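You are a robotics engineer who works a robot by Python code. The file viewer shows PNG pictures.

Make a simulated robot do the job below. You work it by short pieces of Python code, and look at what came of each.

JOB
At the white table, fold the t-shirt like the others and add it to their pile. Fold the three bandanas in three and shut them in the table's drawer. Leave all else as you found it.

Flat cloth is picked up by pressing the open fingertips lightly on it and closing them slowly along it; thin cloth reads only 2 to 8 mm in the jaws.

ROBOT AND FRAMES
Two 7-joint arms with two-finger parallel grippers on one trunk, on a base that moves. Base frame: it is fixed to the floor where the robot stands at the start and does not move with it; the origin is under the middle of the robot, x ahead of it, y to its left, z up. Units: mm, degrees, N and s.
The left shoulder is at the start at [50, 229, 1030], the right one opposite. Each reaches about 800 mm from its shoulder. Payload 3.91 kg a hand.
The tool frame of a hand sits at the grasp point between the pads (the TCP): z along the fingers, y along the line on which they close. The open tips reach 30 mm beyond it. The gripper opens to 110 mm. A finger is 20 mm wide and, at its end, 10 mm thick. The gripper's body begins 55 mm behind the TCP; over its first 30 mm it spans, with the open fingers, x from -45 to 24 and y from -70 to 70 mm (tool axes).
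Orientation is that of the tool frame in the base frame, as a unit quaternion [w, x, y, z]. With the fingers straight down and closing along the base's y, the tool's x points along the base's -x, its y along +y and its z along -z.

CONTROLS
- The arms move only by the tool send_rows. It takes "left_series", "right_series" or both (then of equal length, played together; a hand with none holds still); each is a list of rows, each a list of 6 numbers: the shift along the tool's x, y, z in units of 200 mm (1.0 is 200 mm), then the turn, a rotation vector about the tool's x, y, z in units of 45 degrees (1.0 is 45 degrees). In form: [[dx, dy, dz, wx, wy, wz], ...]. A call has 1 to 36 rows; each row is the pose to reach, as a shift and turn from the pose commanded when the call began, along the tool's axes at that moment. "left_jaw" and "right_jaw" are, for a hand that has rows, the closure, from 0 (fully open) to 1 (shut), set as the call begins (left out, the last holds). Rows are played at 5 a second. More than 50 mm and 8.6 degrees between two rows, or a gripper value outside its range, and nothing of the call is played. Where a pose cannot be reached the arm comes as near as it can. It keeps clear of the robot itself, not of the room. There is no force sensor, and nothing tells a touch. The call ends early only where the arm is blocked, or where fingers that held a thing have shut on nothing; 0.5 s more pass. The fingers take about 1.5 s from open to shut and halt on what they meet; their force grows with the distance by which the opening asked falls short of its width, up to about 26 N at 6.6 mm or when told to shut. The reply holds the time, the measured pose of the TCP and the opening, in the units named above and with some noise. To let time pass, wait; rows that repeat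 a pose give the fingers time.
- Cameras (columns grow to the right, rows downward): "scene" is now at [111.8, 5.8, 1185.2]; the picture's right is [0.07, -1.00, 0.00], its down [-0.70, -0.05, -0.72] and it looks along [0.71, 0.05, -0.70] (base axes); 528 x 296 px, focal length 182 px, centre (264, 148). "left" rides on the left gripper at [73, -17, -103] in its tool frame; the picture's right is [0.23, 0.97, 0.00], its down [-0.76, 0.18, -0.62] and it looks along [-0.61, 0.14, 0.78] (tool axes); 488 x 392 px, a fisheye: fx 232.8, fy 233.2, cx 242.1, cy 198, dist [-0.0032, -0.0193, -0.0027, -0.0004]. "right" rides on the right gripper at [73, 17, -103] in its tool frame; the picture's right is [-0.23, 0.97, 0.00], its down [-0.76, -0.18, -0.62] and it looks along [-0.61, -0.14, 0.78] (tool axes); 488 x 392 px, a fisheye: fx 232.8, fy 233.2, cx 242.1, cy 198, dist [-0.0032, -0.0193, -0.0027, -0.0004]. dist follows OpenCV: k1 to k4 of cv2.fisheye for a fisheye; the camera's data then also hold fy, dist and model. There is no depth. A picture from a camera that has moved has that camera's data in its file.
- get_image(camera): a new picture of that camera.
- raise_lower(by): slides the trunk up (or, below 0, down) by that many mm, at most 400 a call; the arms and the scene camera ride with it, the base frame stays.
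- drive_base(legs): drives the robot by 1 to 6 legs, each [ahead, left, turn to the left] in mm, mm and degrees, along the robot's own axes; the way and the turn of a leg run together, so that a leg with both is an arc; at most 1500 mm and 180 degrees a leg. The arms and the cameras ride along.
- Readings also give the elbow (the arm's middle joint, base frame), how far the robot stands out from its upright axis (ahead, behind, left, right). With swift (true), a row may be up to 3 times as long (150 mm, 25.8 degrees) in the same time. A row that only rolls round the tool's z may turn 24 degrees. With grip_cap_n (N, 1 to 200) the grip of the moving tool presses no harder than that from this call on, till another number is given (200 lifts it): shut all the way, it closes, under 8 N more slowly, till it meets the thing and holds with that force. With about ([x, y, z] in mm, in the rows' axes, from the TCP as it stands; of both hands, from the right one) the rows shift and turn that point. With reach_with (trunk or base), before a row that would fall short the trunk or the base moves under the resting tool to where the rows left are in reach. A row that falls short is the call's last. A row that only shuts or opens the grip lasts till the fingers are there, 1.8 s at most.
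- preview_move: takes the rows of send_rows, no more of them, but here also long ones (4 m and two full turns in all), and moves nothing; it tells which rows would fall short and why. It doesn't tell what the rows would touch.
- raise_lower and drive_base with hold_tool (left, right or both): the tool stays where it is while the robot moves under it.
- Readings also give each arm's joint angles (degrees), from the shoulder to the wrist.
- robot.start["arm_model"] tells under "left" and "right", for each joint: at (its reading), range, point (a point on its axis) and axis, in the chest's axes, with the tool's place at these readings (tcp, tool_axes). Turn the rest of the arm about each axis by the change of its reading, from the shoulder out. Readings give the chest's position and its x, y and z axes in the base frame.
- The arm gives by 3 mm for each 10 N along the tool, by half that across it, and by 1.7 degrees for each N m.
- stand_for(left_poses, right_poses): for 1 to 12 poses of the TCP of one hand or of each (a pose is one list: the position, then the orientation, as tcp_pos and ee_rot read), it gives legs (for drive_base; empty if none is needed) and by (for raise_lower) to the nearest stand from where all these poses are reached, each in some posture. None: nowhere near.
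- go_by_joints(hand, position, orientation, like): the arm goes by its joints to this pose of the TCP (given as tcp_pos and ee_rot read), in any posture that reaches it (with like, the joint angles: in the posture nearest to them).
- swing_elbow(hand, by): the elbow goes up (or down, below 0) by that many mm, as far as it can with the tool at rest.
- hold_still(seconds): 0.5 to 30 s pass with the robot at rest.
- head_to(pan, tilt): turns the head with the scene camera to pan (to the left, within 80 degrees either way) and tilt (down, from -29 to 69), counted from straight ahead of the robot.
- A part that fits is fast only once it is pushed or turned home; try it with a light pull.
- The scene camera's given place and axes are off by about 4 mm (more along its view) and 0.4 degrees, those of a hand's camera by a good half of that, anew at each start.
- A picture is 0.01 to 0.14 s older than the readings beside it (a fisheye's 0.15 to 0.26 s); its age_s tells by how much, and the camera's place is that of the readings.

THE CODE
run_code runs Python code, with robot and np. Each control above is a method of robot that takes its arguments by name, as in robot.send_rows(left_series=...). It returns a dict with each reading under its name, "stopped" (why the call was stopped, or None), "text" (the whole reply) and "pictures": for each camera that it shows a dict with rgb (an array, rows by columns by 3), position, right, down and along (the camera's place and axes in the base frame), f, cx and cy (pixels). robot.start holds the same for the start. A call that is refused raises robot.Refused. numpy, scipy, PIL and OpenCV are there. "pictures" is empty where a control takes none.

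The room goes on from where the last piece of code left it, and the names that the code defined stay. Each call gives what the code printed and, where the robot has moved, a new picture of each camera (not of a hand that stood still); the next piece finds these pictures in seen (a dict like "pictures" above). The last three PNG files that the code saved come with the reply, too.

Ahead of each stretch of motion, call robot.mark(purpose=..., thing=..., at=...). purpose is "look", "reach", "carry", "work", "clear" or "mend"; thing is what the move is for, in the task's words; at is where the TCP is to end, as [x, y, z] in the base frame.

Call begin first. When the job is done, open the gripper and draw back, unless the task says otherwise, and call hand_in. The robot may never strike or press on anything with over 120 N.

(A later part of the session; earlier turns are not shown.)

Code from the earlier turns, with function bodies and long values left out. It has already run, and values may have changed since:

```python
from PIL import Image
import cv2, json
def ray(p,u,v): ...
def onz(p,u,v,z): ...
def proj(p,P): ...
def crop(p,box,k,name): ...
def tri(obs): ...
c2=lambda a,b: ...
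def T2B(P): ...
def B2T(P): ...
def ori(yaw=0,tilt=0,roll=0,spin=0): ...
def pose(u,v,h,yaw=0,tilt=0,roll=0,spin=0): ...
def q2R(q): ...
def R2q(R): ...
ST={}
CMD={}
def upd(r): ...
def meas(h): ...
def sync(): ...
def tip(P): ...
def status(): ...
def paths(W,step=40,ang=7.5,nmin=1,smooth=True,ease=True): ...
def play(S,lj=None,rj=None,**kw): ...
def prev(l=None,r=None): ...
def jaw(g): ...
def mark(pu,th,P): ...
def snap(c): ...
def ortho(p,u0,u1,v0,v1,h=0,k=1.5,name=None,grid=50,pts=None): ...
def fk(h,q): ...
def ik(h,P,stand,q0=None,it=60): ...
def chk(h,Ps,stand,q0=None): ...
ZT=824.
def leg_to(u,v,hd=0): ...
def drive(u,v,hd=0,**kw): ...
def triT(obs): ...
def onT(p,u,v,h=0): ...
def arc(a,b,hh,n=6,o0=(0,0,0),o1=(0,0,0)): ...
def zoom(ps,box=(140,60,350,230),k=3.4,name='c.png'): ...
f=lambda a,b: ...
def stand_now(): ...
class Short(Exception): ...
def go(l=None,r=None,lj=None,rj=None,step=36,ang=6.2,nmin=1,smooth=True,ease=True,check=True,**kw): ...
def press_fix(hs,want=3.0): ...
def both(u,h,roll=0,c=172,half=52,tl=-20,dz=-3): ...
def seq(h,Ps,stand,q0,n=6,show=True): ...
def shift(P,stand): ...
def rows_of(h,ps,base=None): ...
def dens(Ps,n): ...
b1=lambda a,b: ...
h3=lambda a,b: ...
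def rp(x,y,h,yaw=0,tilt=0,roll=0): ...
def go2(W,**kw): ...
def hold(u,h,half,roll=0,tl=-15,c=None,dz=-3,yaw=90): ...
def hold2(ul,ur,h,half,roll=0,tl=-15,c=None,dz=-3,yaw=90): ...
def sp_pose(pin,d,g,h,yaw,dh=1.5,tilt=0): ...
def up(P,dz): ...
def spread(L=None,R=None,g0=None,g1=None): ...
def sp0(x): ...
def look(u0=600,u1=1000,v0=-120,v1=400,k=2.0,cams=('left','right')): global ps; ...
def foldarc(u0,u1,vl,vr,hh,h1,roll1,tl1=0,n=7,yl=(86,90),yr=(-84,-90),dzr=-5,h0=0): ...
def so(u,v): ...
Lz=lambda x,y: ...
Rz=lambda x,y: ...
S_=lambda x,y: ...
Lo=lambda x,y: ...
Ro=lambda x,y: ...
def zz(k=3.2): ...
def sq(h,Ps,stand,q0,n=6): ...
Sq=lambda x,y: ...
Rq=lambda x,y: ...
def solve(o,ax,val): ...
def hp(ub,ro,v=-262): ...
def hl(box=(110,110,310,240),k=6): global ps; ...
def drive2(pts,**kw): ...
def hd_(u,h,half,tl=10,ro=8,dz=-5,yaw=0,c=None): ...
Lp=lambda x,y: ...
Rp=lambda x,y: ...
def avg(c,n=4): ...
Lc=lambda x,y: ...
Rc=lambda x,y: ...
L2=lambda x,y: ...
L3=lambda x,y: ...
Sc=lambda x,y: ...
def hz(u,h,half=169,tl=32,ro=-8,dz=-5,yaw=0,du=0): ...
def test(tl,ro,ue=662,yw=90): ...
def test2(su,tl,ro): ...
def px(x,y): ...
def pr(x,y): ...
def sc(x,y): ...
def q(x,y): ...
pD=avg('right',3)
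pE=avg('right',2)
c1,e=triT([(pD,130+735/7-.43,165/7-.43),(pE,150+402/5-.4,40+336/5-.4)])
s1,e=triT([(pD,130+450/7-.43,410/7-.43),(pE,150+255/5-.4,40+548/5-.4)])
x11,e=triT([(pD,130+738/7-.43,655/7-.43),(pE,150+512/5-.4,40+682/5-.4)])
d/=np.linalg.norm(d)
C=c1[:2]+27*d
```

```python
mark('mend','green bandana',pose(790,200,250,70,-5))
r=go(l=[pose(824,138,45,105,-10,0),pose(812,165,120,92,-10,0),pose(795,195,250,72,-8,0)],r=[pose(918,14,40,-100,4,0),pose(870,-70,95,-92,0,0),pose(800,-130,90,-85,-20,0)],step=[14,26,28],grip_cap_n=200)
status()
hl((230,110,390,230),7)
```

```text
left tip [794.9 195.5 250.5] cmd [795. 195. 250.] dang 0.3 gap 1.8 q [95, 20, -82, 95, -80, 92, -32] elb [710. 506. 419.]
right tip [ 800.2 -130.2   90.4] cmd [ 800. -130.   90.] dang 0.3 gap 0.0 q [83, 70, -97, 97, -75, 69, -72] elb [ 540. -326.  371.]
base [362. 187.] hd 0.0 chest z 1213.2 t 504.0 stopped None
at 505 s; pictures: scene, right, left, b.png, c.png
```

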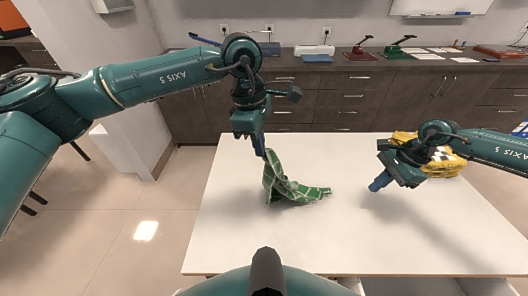

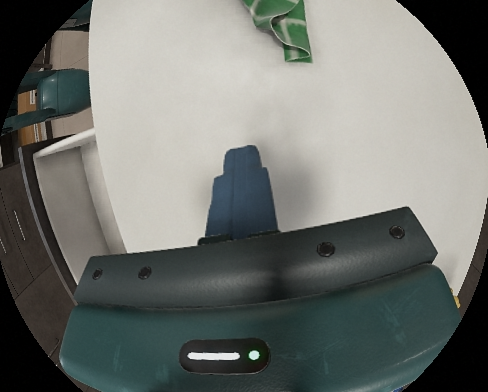

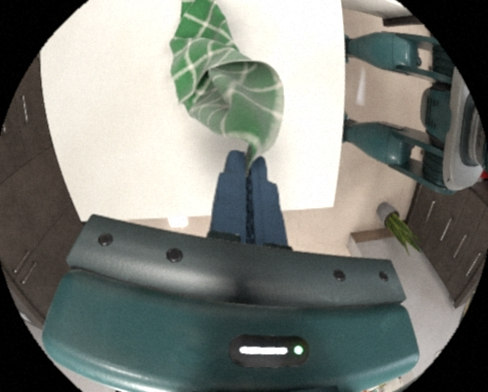

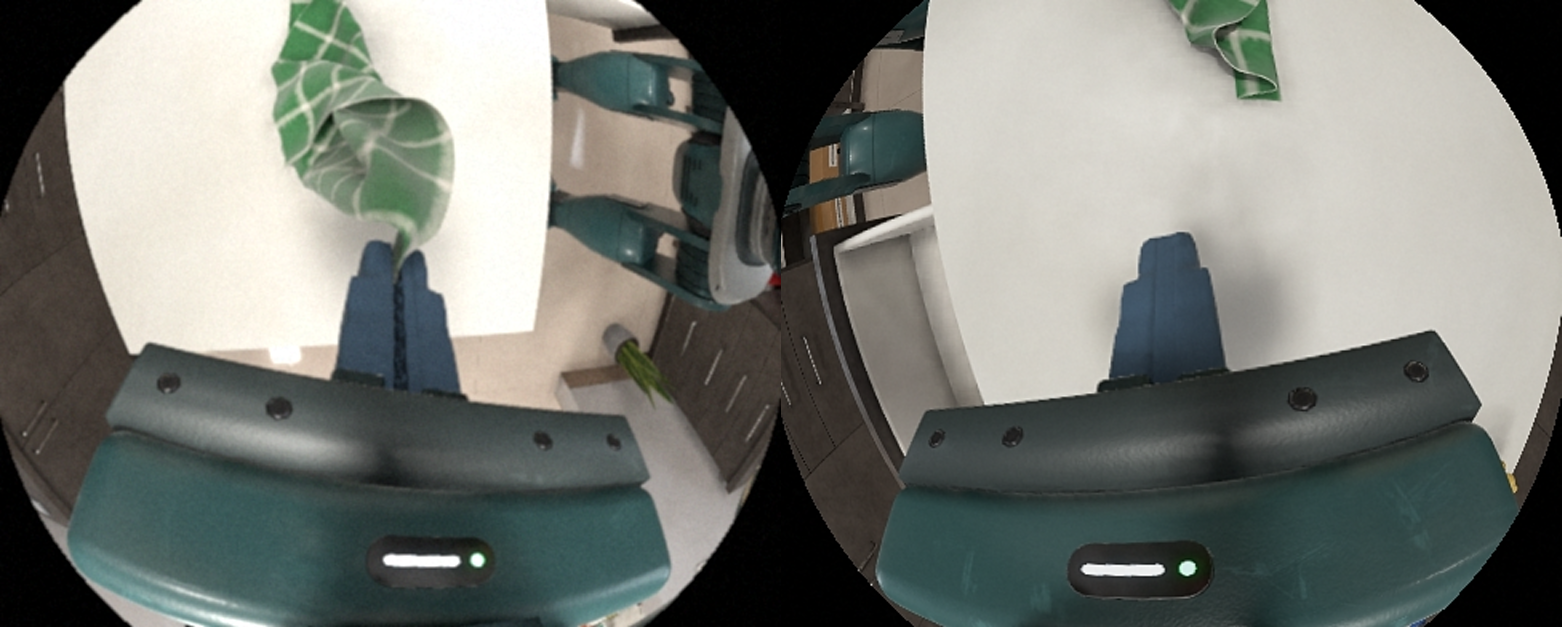

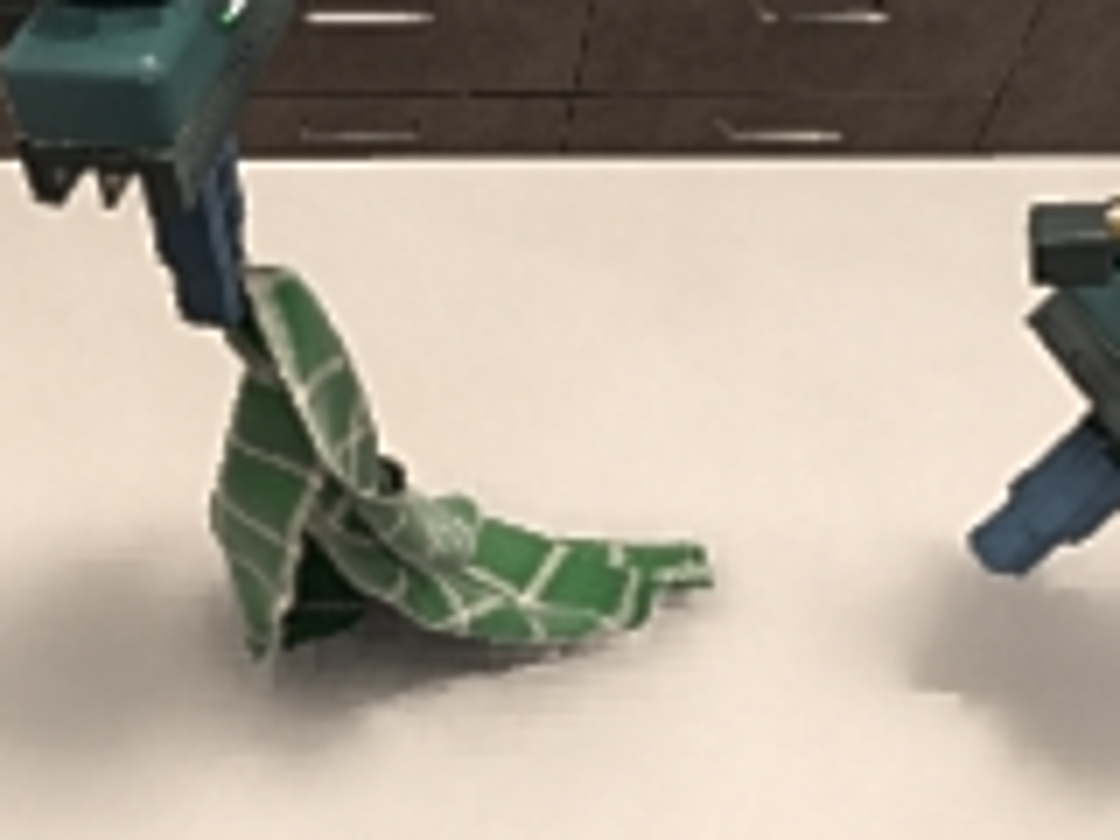

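```python
pG5=avg('scene',8);pL=avg('left',5);pR=avg('right',3)
crop(pG5,(252,140,342,215),14,'a.png')
Image.fromarray(cv2.resize(pL['rgb'][0:175,150:310],None,fx=6,fy=6,interpolation=cv2.INTER_CUBIC)).save('b.png')
Image.fromarray(cv2.resize(pR['rgb'][0:80,225:335],None,fx=8,fy=8,interpolation=cv2.INTER_CUBIC)).save('c.png')
```

```text
at 505 s; pictures: a.png, b.png, c.png
```

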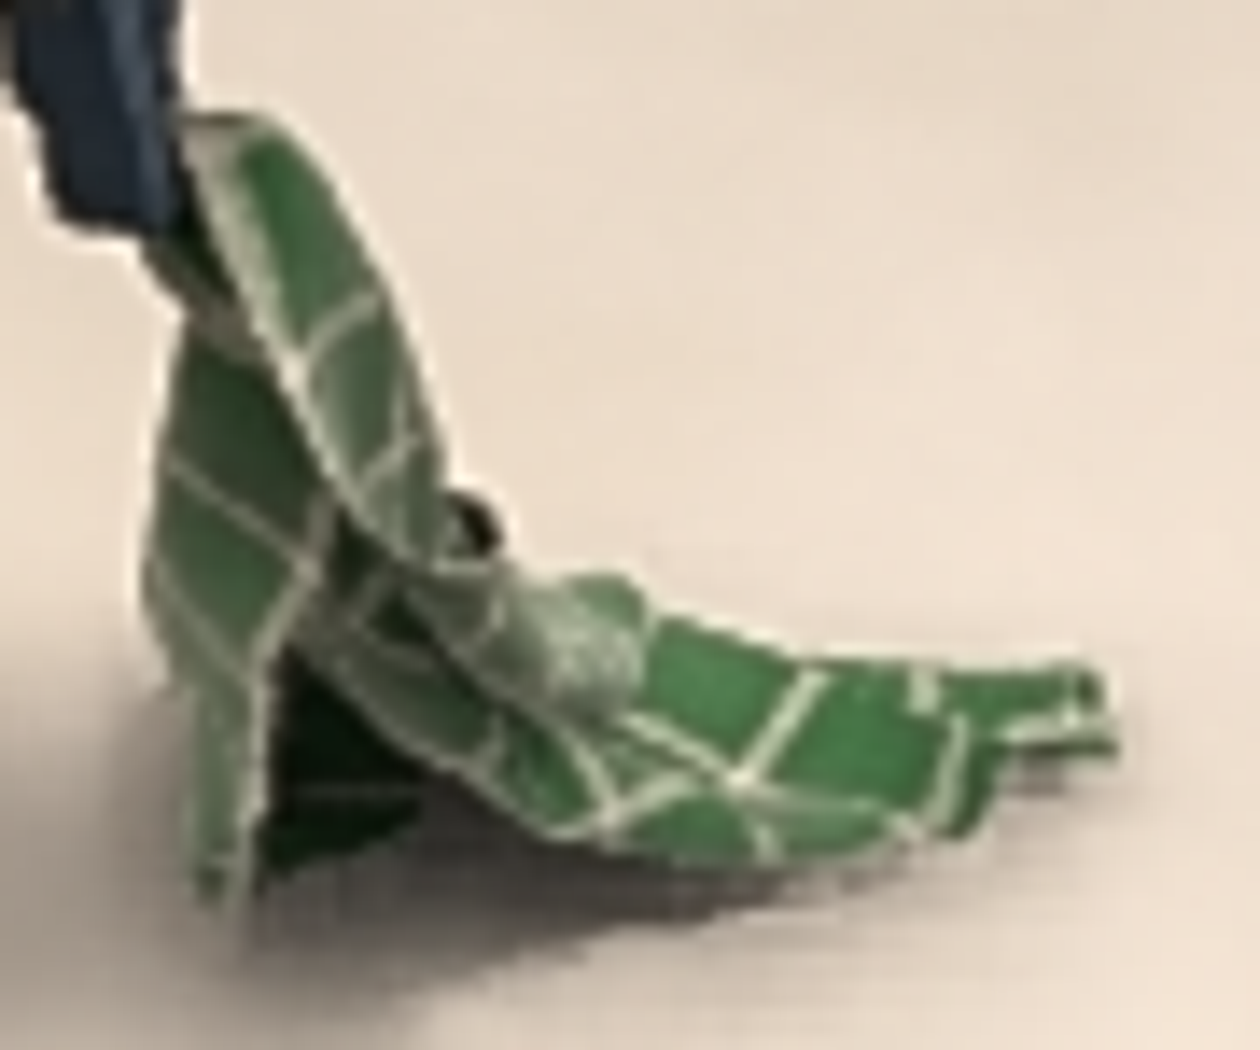

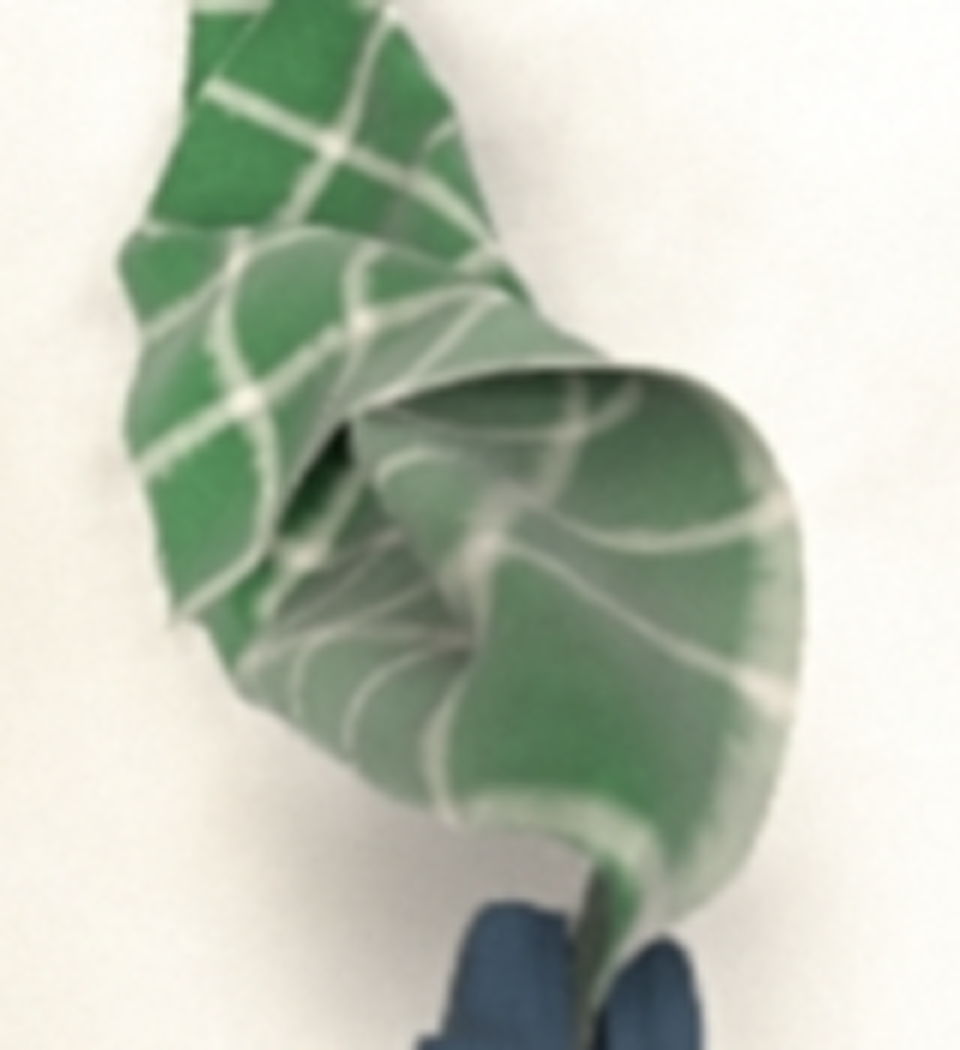

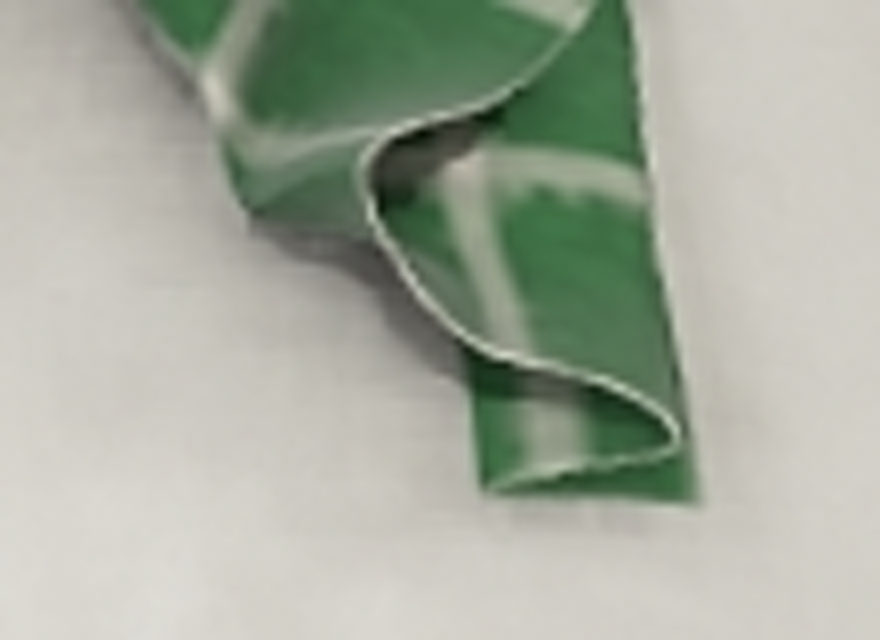

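```python
mark('work','green bandana',pose(790,205,475,-5,55))
Lw=[pose(792,200,370,36,22,0),pose(790,205,475,-5,55,0)]
Rw=[pose(795,-70,120,-85,-40,0),pose(790,0,150,-85,-62,0)]
r=go(Lw,Rw,rj=jaw(60),step=26)
status()
pG5=avg('scene',4);pL=avg('left',3);pR=avg('right',3)
crop(pG5,(200,0,360,215),5,'a.png')
Image.fromarray(np.hstack([cv2.resize(p['rgb'][0:260,100:390],None,fx=2.8,fy=2.8,interpolation=cv2.INTER_CUBIC) for p in (pL,pR)])).save('b.png')
```

```text
left tip [789.1 205.4 475.7] cmd [790. 205. 475.] dang 0.1 gap 1.8 q [135, 23, -88, 118, -99, 88, -89] elb [619. 521. 597.]
right tip [790.1  -0.1 150. ] cmd [790.  -0. 150.] dang 0.3 gap 59.6 q [71, 67, -90, 95, -33, 61, -94] elb [ 548. -318.  342.]
base [362. 187.] hd 0.0 chest z 1212.7 t 509.0 stopped None
at 512 s; pictures: scene, right, left, a.png, b.png
```

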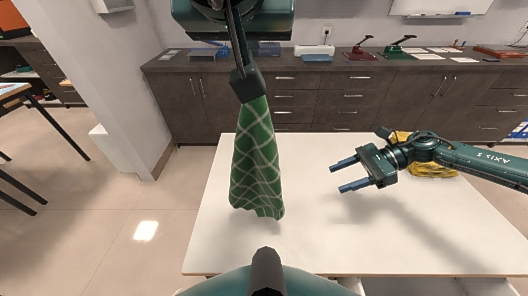

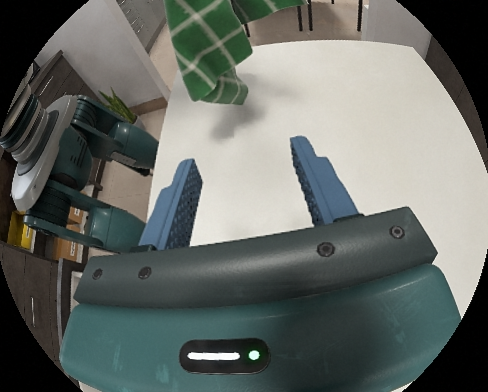

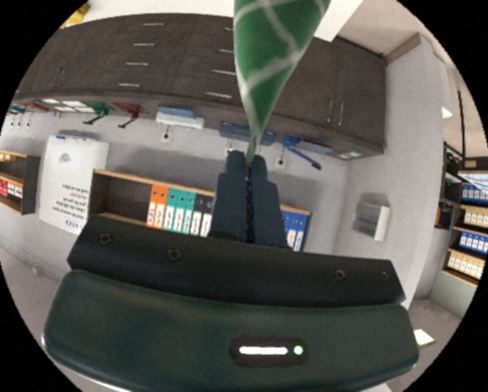

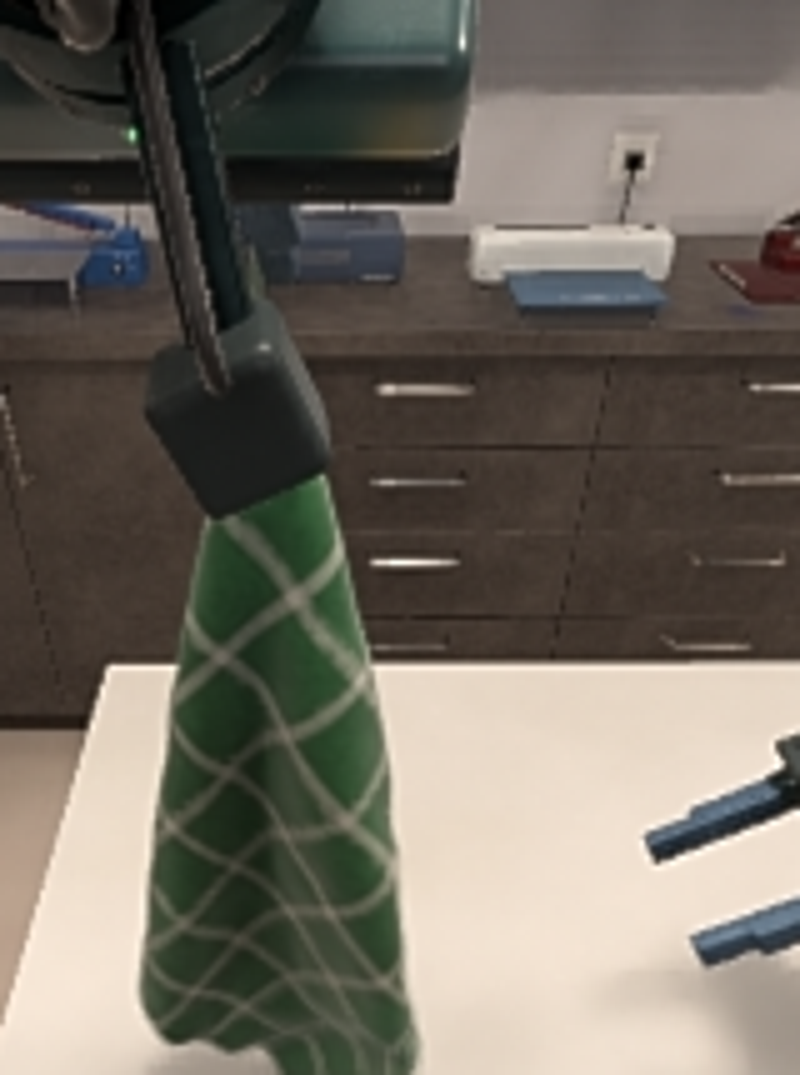

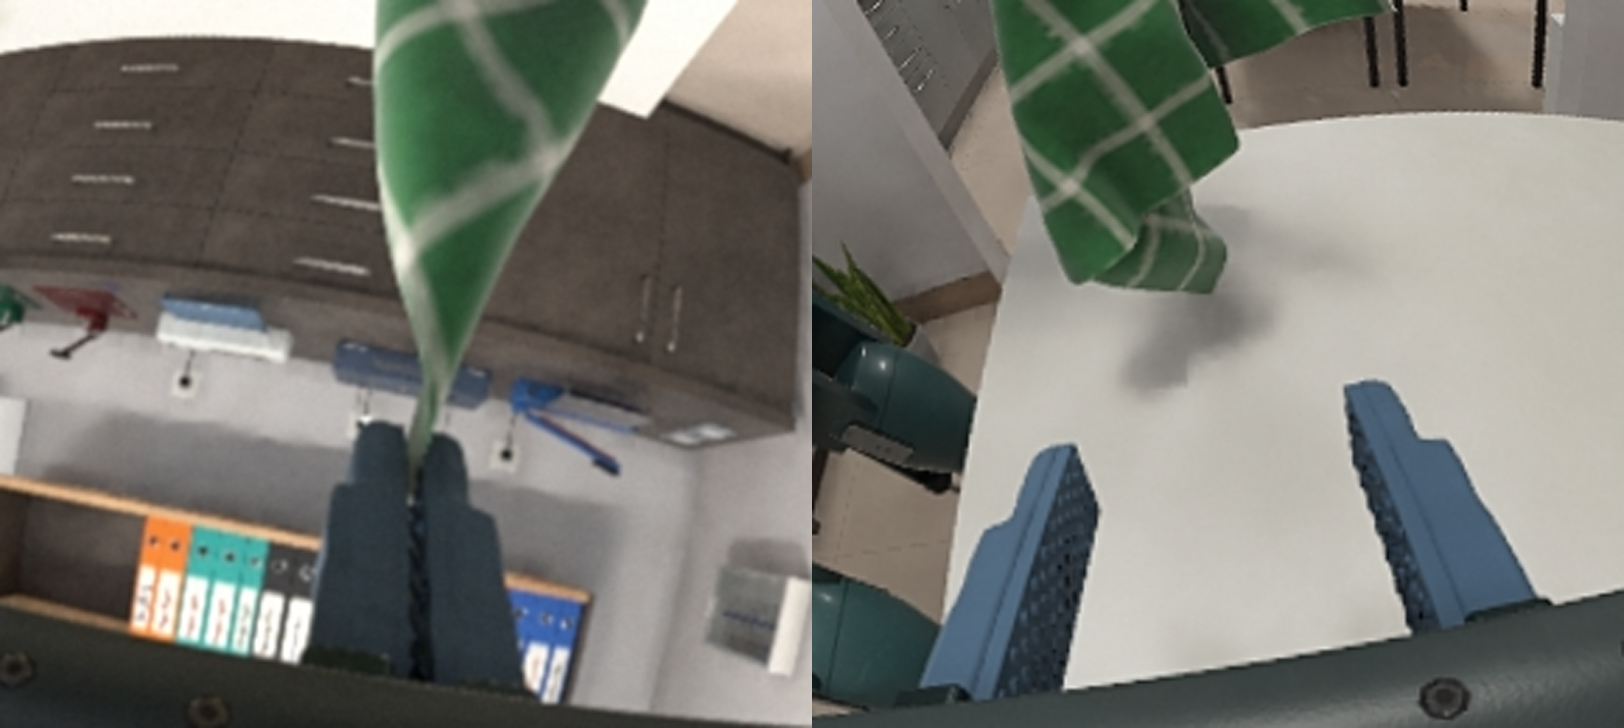

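```python
pG5=avg('scene',4);pR=avg('right',3)
crop(pG5,(205,130,325,240),8,'a.png')
Image.fromarray(cv2.resize(pR['rgb'][0:130,140:340],None,fx=6,fy=6,interpolation=cv2.INTER_CUBIC)).save('b.png')
qL=ST['left_joint angles'];qR=ST['right_joint angles']
for yw in (-45,-60,-75,-90):
    for tl in (35,55):
        e,q_,w=sq('left',[CMD['left'],pose(790,205,475,yw,tl)],stand_now(),qL)[-1]
        print(yw,tl,round(e,1),np.round(q_).astype(int).tolist())
for P in [pose(800,60,170,-90,-80),pose(830,110,160,-100,-70),pose(830,110,160,-70,-70),pose(830,110,160,-120,-70)]:
    e,q_,w=sq('right',[CMD['right'],P],stand_now(),qR)[-1];print(round(e,1),np.round(q_).astype(int).tolist())
c=pR['position'];d=ray(pR,308,3);print(B2T(c)-[0,0,ZT],B2T(c+300*d)-[0,0,ZT])
```

```text
-45 35 0.0 [123, 32, -78, 103, -73, 81, -147]
-45 55 0.0 [121, 44, -80, 120, -89, 61, -137]
-60 35 0.1 [119, 34, -76, 99, -67, 80, -165]
-60 55 0.3 [114, 46, -76, 115, -75, 57, -162]
-75 35 23.6 [83, 6, -21, 96, -98, 112, -169]
-75 55 30.3 [82, 32, -36, 110, -84, 84, -169]
-90 35 62.4 [88, 14, -31, 97, -84, 112, -169]
-90 55 68.8 [71, 9, -12, 104, -91, 111, -169]
0.5 [60, 61, -83, 95, -15, 54, -105]
0.0 [67, 57, -89, 102, -30, 32, -86]
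0.0 [71, 41, -87, 73, -28, 73, -99]
0.4 [76, 61, -105, 117, -40, -1, -69]
[814.6 -81.8 277.7] [877.7 193.8 177.4]
at 512 s; pictures: a.png, b.png
```

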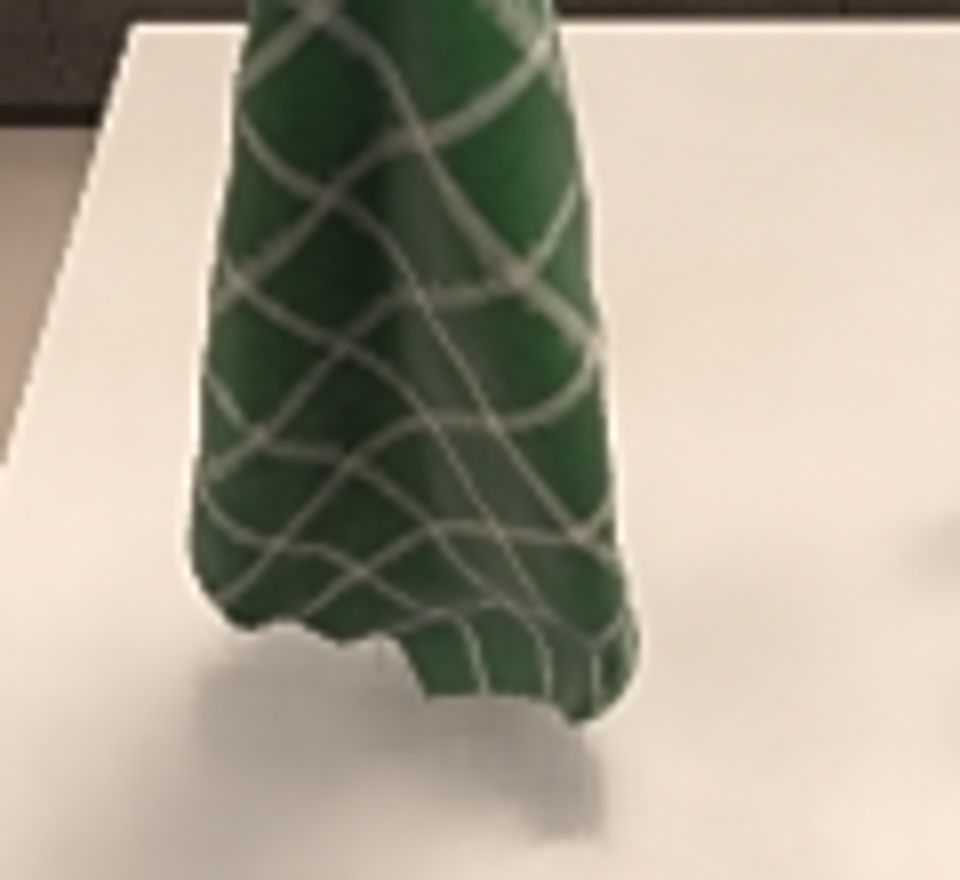

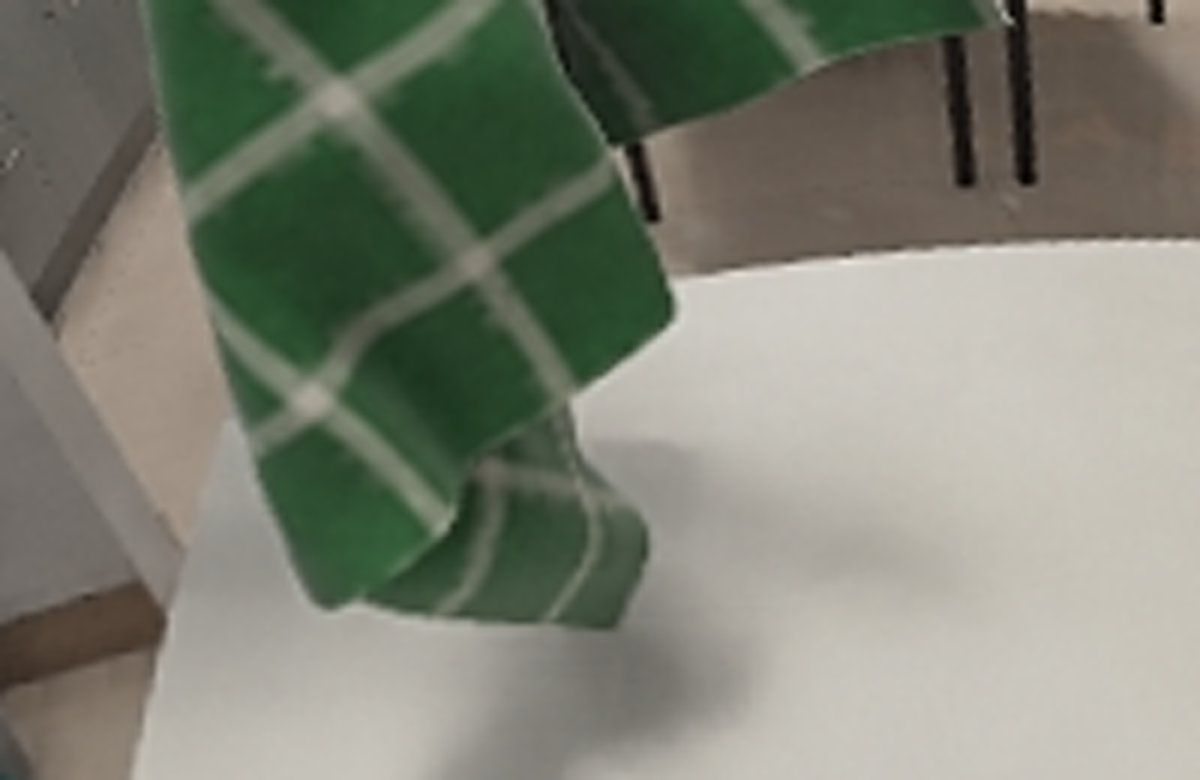

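```python
mark('reach','green bandana',pose(865,45,185,-112,-62))
r=go(l=[pose(790,205,475,-57,45,0)],r=[pose(865,45,185,-112,-62,0)],ang=5)
import time; time.sleep(2.0)
status()
pG5=avg('scene',3);pR=avg('right',3)
crop(pG5,(215,110,375,240),7,'a.png')
Image.fromarray(cv2.resize(pR['rgb'][0:260,60:420],None,fx=3.6,fy=3.6,interpolation=cv2.INTER_CUBIC)).save('b.png')
```

```text
left tip [789.3 205.8 475.4] cmd [790. 205. 475.] dang 0.2 gap 1.8 q [118, 40, -76, 109, -73, 69, -159] elb [631. 602. 510.]
right tip [865.4  44.7 185.1] cmd [865.  45. 185.] dang 0.2 gap 59.6 q [79, 65, -95, 105, -43, 29, -65] elb [ 562. -314.  360.]
base [362. 187.] hd 0.0 chest z 1214.0 t 514.7 stopped None
at 516 s; pictures: scene, right, left, a.png, b.png
```

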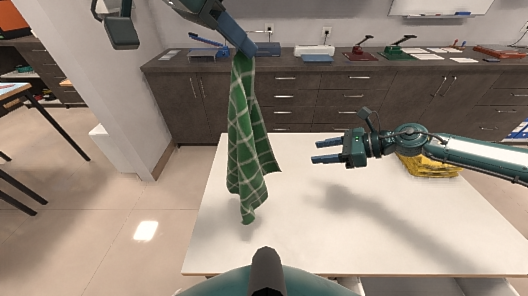

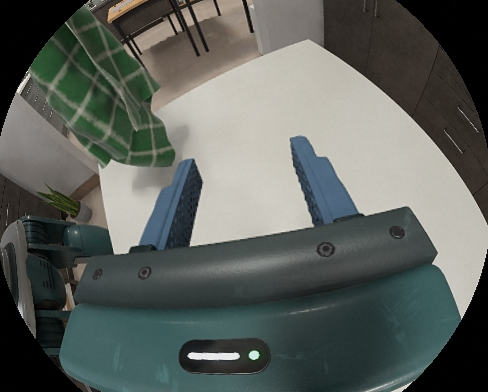

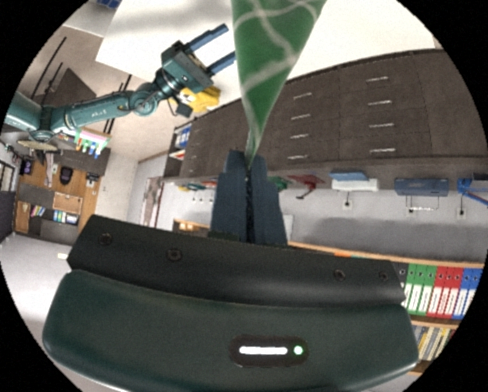

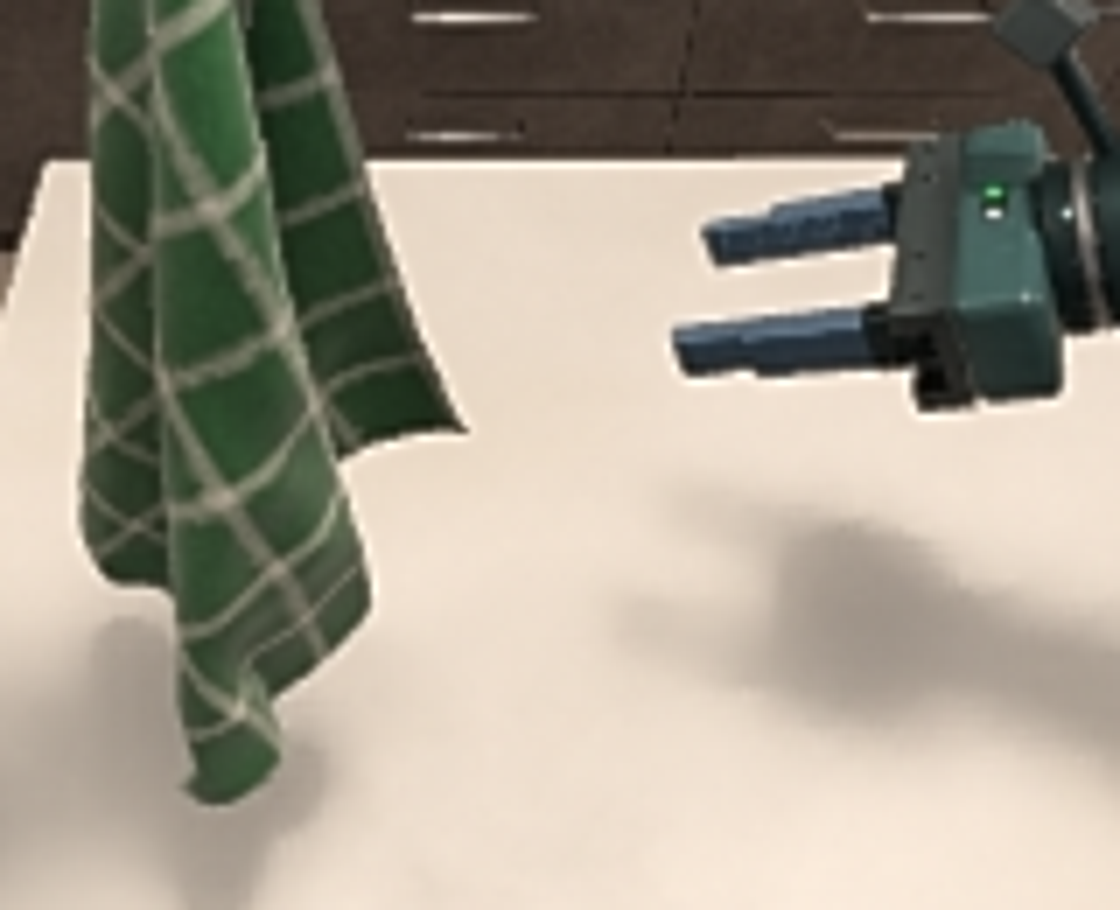

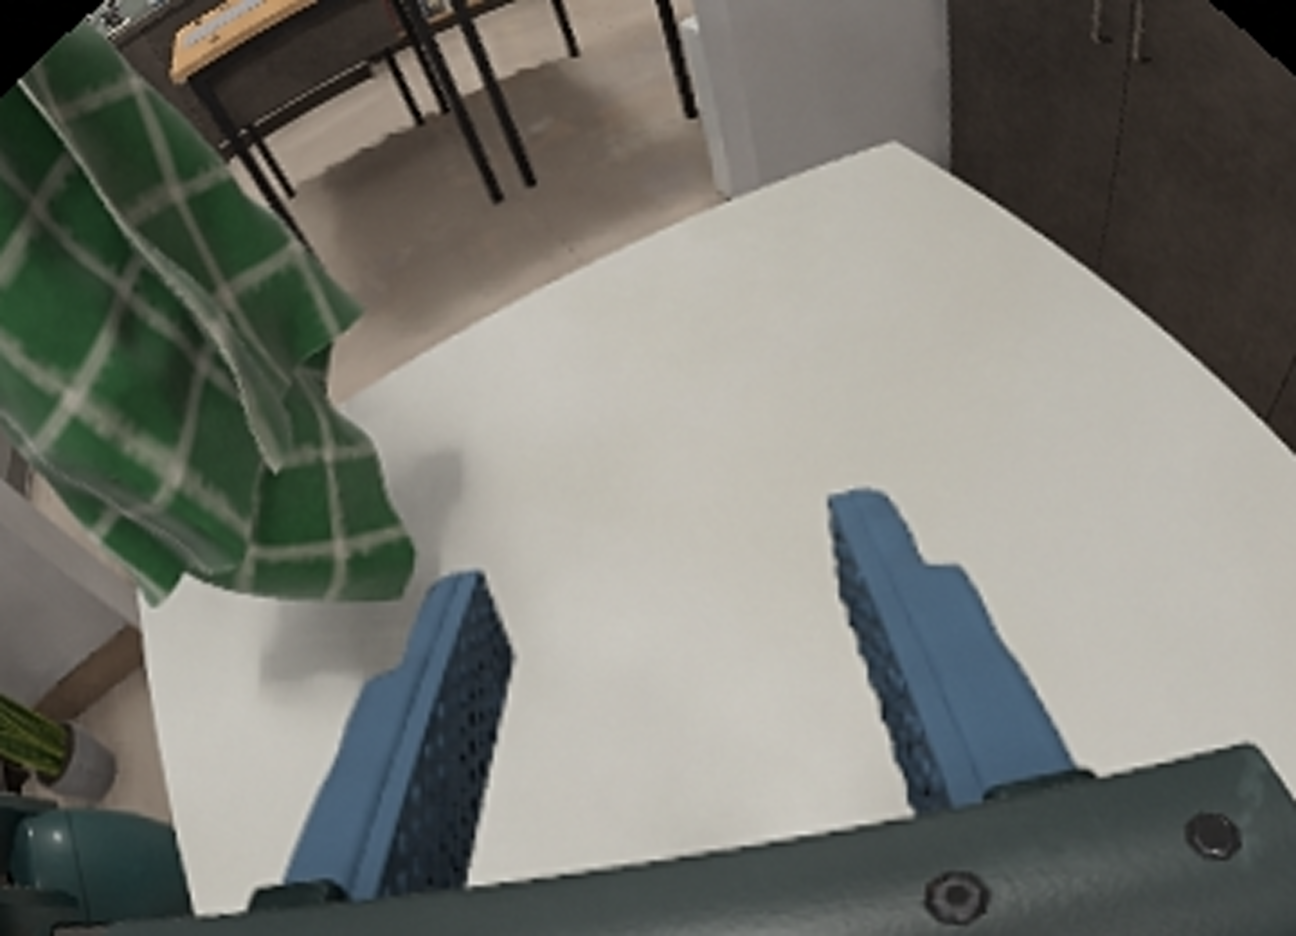

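```python
pG6=avg('scene',3);pR2=avg('right',3)
print(np.abs(pR2['rgb'][0:170,60:180].astype(float)-pR['rgb'][0:170,60:180]).mean())
S_=(215+468/7-.43,110+432/7-.43)
for k,p in {'A':(277,472),'B':(362,313)}.items():
    print(k,triT([(pG5,*S_),(pR,60+p[0]/3.6-.36,p[1]/3.6-.36)]))
# calibration: right fingertips seen by the head camera
P=meas('right');g=ST['right_finger_gap']
for s in (1,-1):
    X=P[0]+30*P[1][:,2]+s*(g/2+3)*P[1][:,1];m=proj(pG5,X);print(((m-[215,110]+.43)*7).round())
Image.fromarray(np.hstack([cv2.resize(p['rgb'][0:180,50:190],None,fx=5.5,fy=5.5,interpolation=cv2.INTER_CUBIC) for p in (pR,pR2)])).save('b.png')
```

```text
5.201830065359477
A (array([798.8, 141.2, 176.7]), [1.3, 1.3])
B (array([822.6, 148.5, 181.8]), [24.3, 24.3])
[702. 246.]
[672. 346.]
at 516 s; pictures: b.png
```

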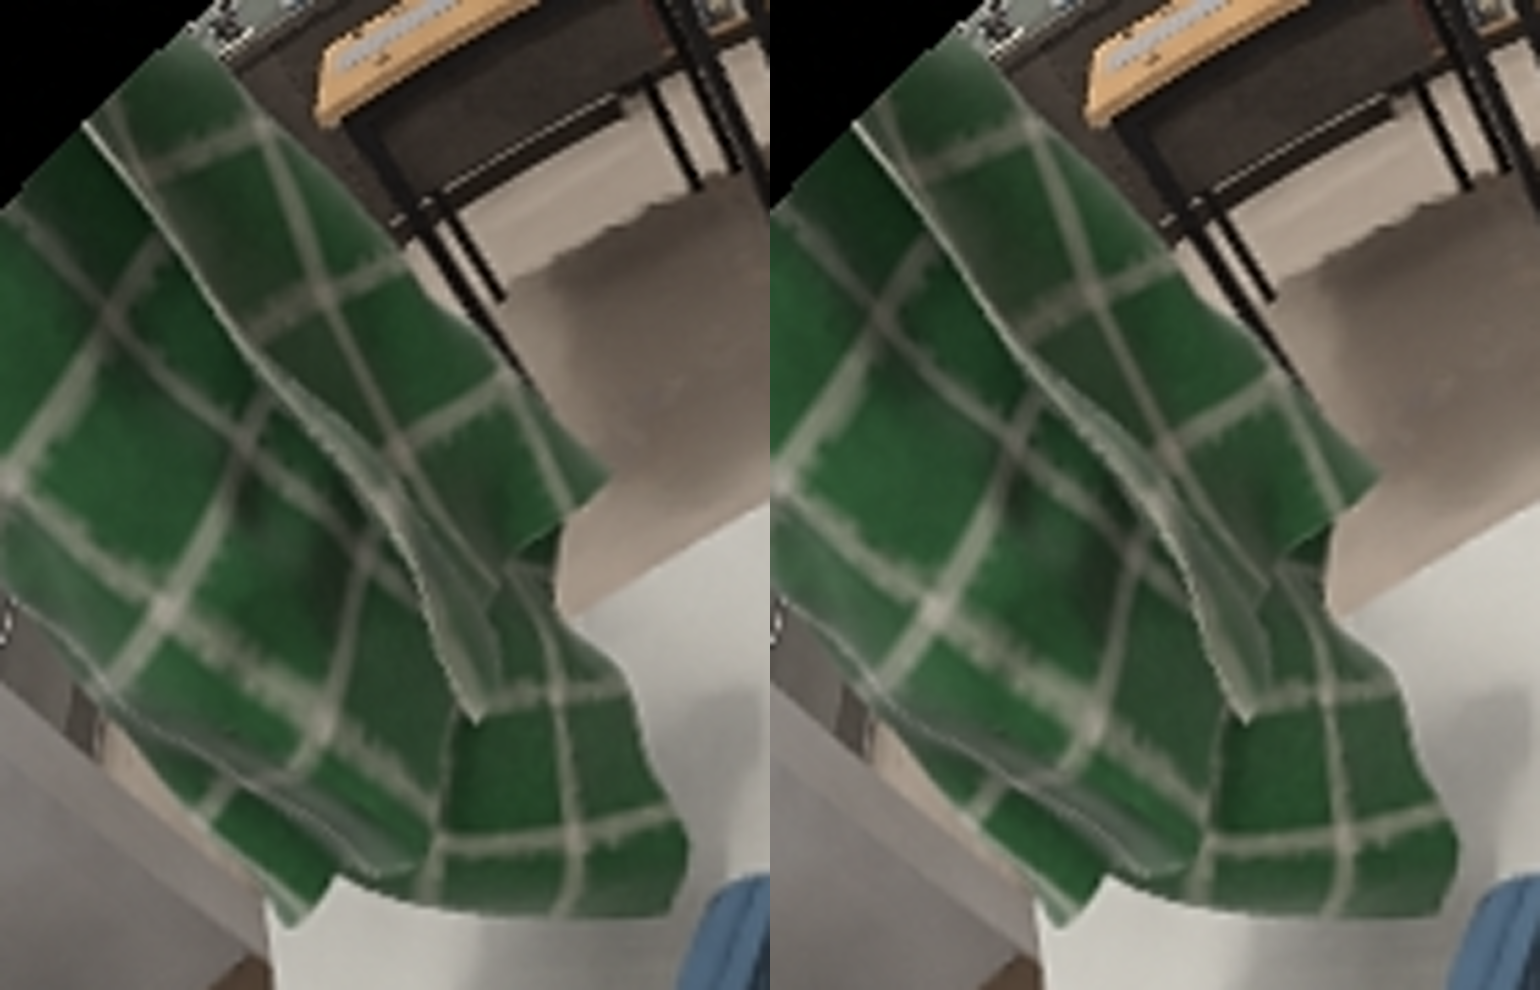

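```python
def r5(x,y): return (50+x/5.5-.41,y/5.5-.41)
def s7(x,y): return (215+(x-6)/7-.43,110+(y-2)/7-.43)
out=[]
for k,(a,b) in {'tip':((478,722),(468,432)),'e1':((388,492),(424,360)),'e2':((248,348),(397,287)),'e3':((120,165),(364,185)),'b1':((497,590),(356,447)),'x11':((400,455),(325,388))}.items():
    t,e=triT([(pR,*r5(*a)),(pG5,*s7(*b))]);out.append(t);print(k,t,e)
print([round(float(np.linalg.norm(out[i+1]-out[i])),1) for i in range(3)],np.linalg.norm(out[4]-out[0]))
```

```text
tip [799.  142.8 176.3] [0.3, 0.3]
e1 [805.5 162.1 213.1] [3.3, 3.3]
e2 [801.3 171.9 250.6] [0.9, 0.9]
e3 [800.4 183.1 294.5] [0.3, 0.3]
b1 [804.7 187.5 166.1] [4.2, 4.2]
x11 [803.7 198.7 200.8] [3.9, 3.9]
[42.1, 39.0, 45.3] 46.20194801087937
at 516 s; pictures: none, as the robot has not moved
```

```python
mark('reach','green bandana',pose(801,166,182,-92,-84))
r=go(r=[pose(815,80,184,-96,-80,0),pose(802,128,183,-92,-84,0)],rj=jaw(50),step=[25,18])
status()
pG5=avg('scene',3);pR=avg('right',3)
crop(pG5,(225,120,345,210),9,'a.png')
Image.fromarray(cv2.resize(pR['rgb'][0:260,60:420],None,fx=3.6,fy=3.6,interpolation=cv2.INTER_CUBIC)).save('b.png')
print((proj(pR,T2B([799,142.8,ZT+176.3]))-[60,0])*3.6)
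```

```text
left tip [789.4 205.6 475.6] cmd [790. 205. 475.] dang 0.2 gap 1.8 q [118, 40, -76, 109, -73, 69, -159] elb [631. 602. 511.]
right tip [801.9 127.7 183. ] cmd [802. 128. 183.] dang 0.4 gap 49.6 q [54, 55, -77, 100, -18, 42, -102] elb [ 575. -284.  280.]
base [362. 187.] hd 0.0 chest z 1214.0 t 517.5 stopped None
[644.1 567.1]
at 517 s; pictures: scene, right, a.png, b.png
```

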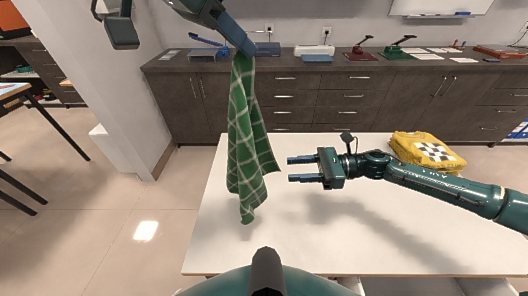

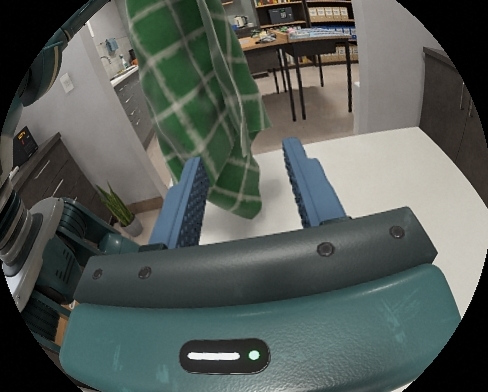

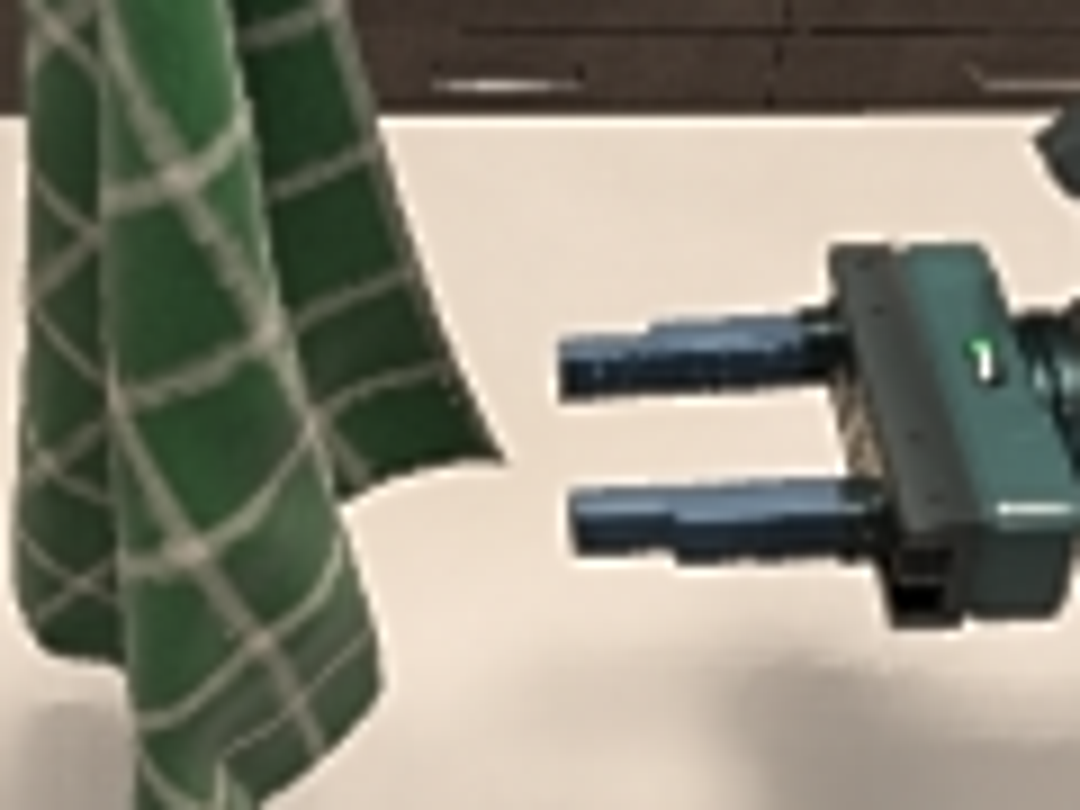

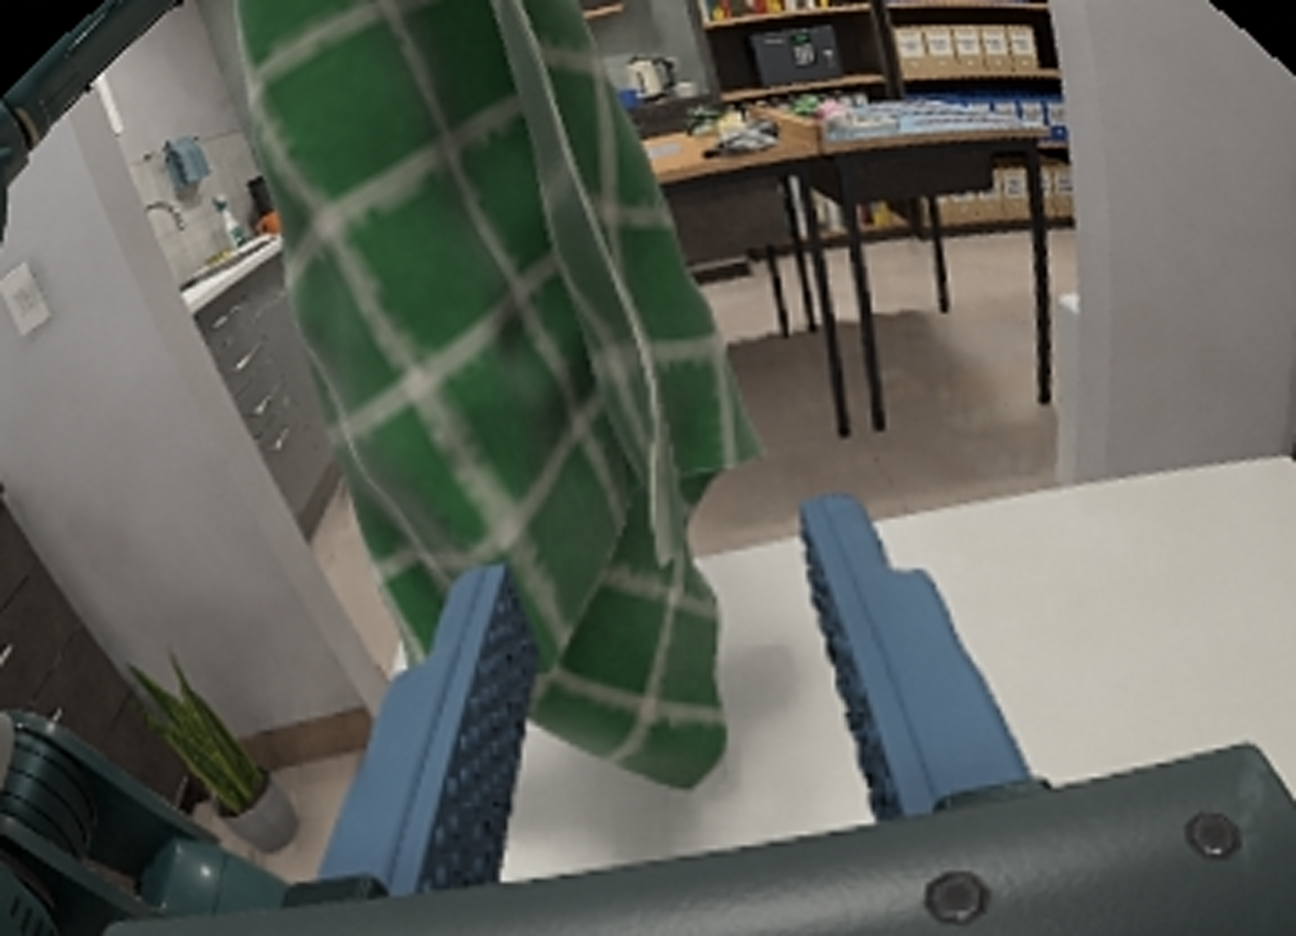

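```python
r=go(r=[pose(804,168,185,-92,-84,0)],rj=jaw(36),step=14)
pR0=snap('right')
r=play({'right':[CMD['right']]*3},rj=1,grip_cap_n=200)
status()
pG5=avg('scene',2);pR=avg('right',2)
crop(pG5,(225,120,345,210),9,'a.png')
Image.fromarray(np.hstack([cv2.resize(p['rgb'][20:260,130:350],None,fx=3.4,fy=3.4,interpolation=cv2.INTER_CUBIC) for p in (pR0,pR)])).save('b.png')
```

```text
left tip [789.4 205.7 475.5] cmd [790. 205. 475.] dang 0.3 gap 1.8 q [118, 40, -76, 109, -73, 69, -159] elb [631. 602. 510.]
right tip [804.6 168.1 185.3] cmd [804. 168. 185.] dang 0.3 gap 1.8 q [57, 50, -80, 100, -19, 37, -100] elb [ 597. -266.  275.]
base [362. 187.] hd 0.0 chest z 1213.2 t 520.0 stopped None
at 520 s; pictures: scene, right, a.png, b.png
```

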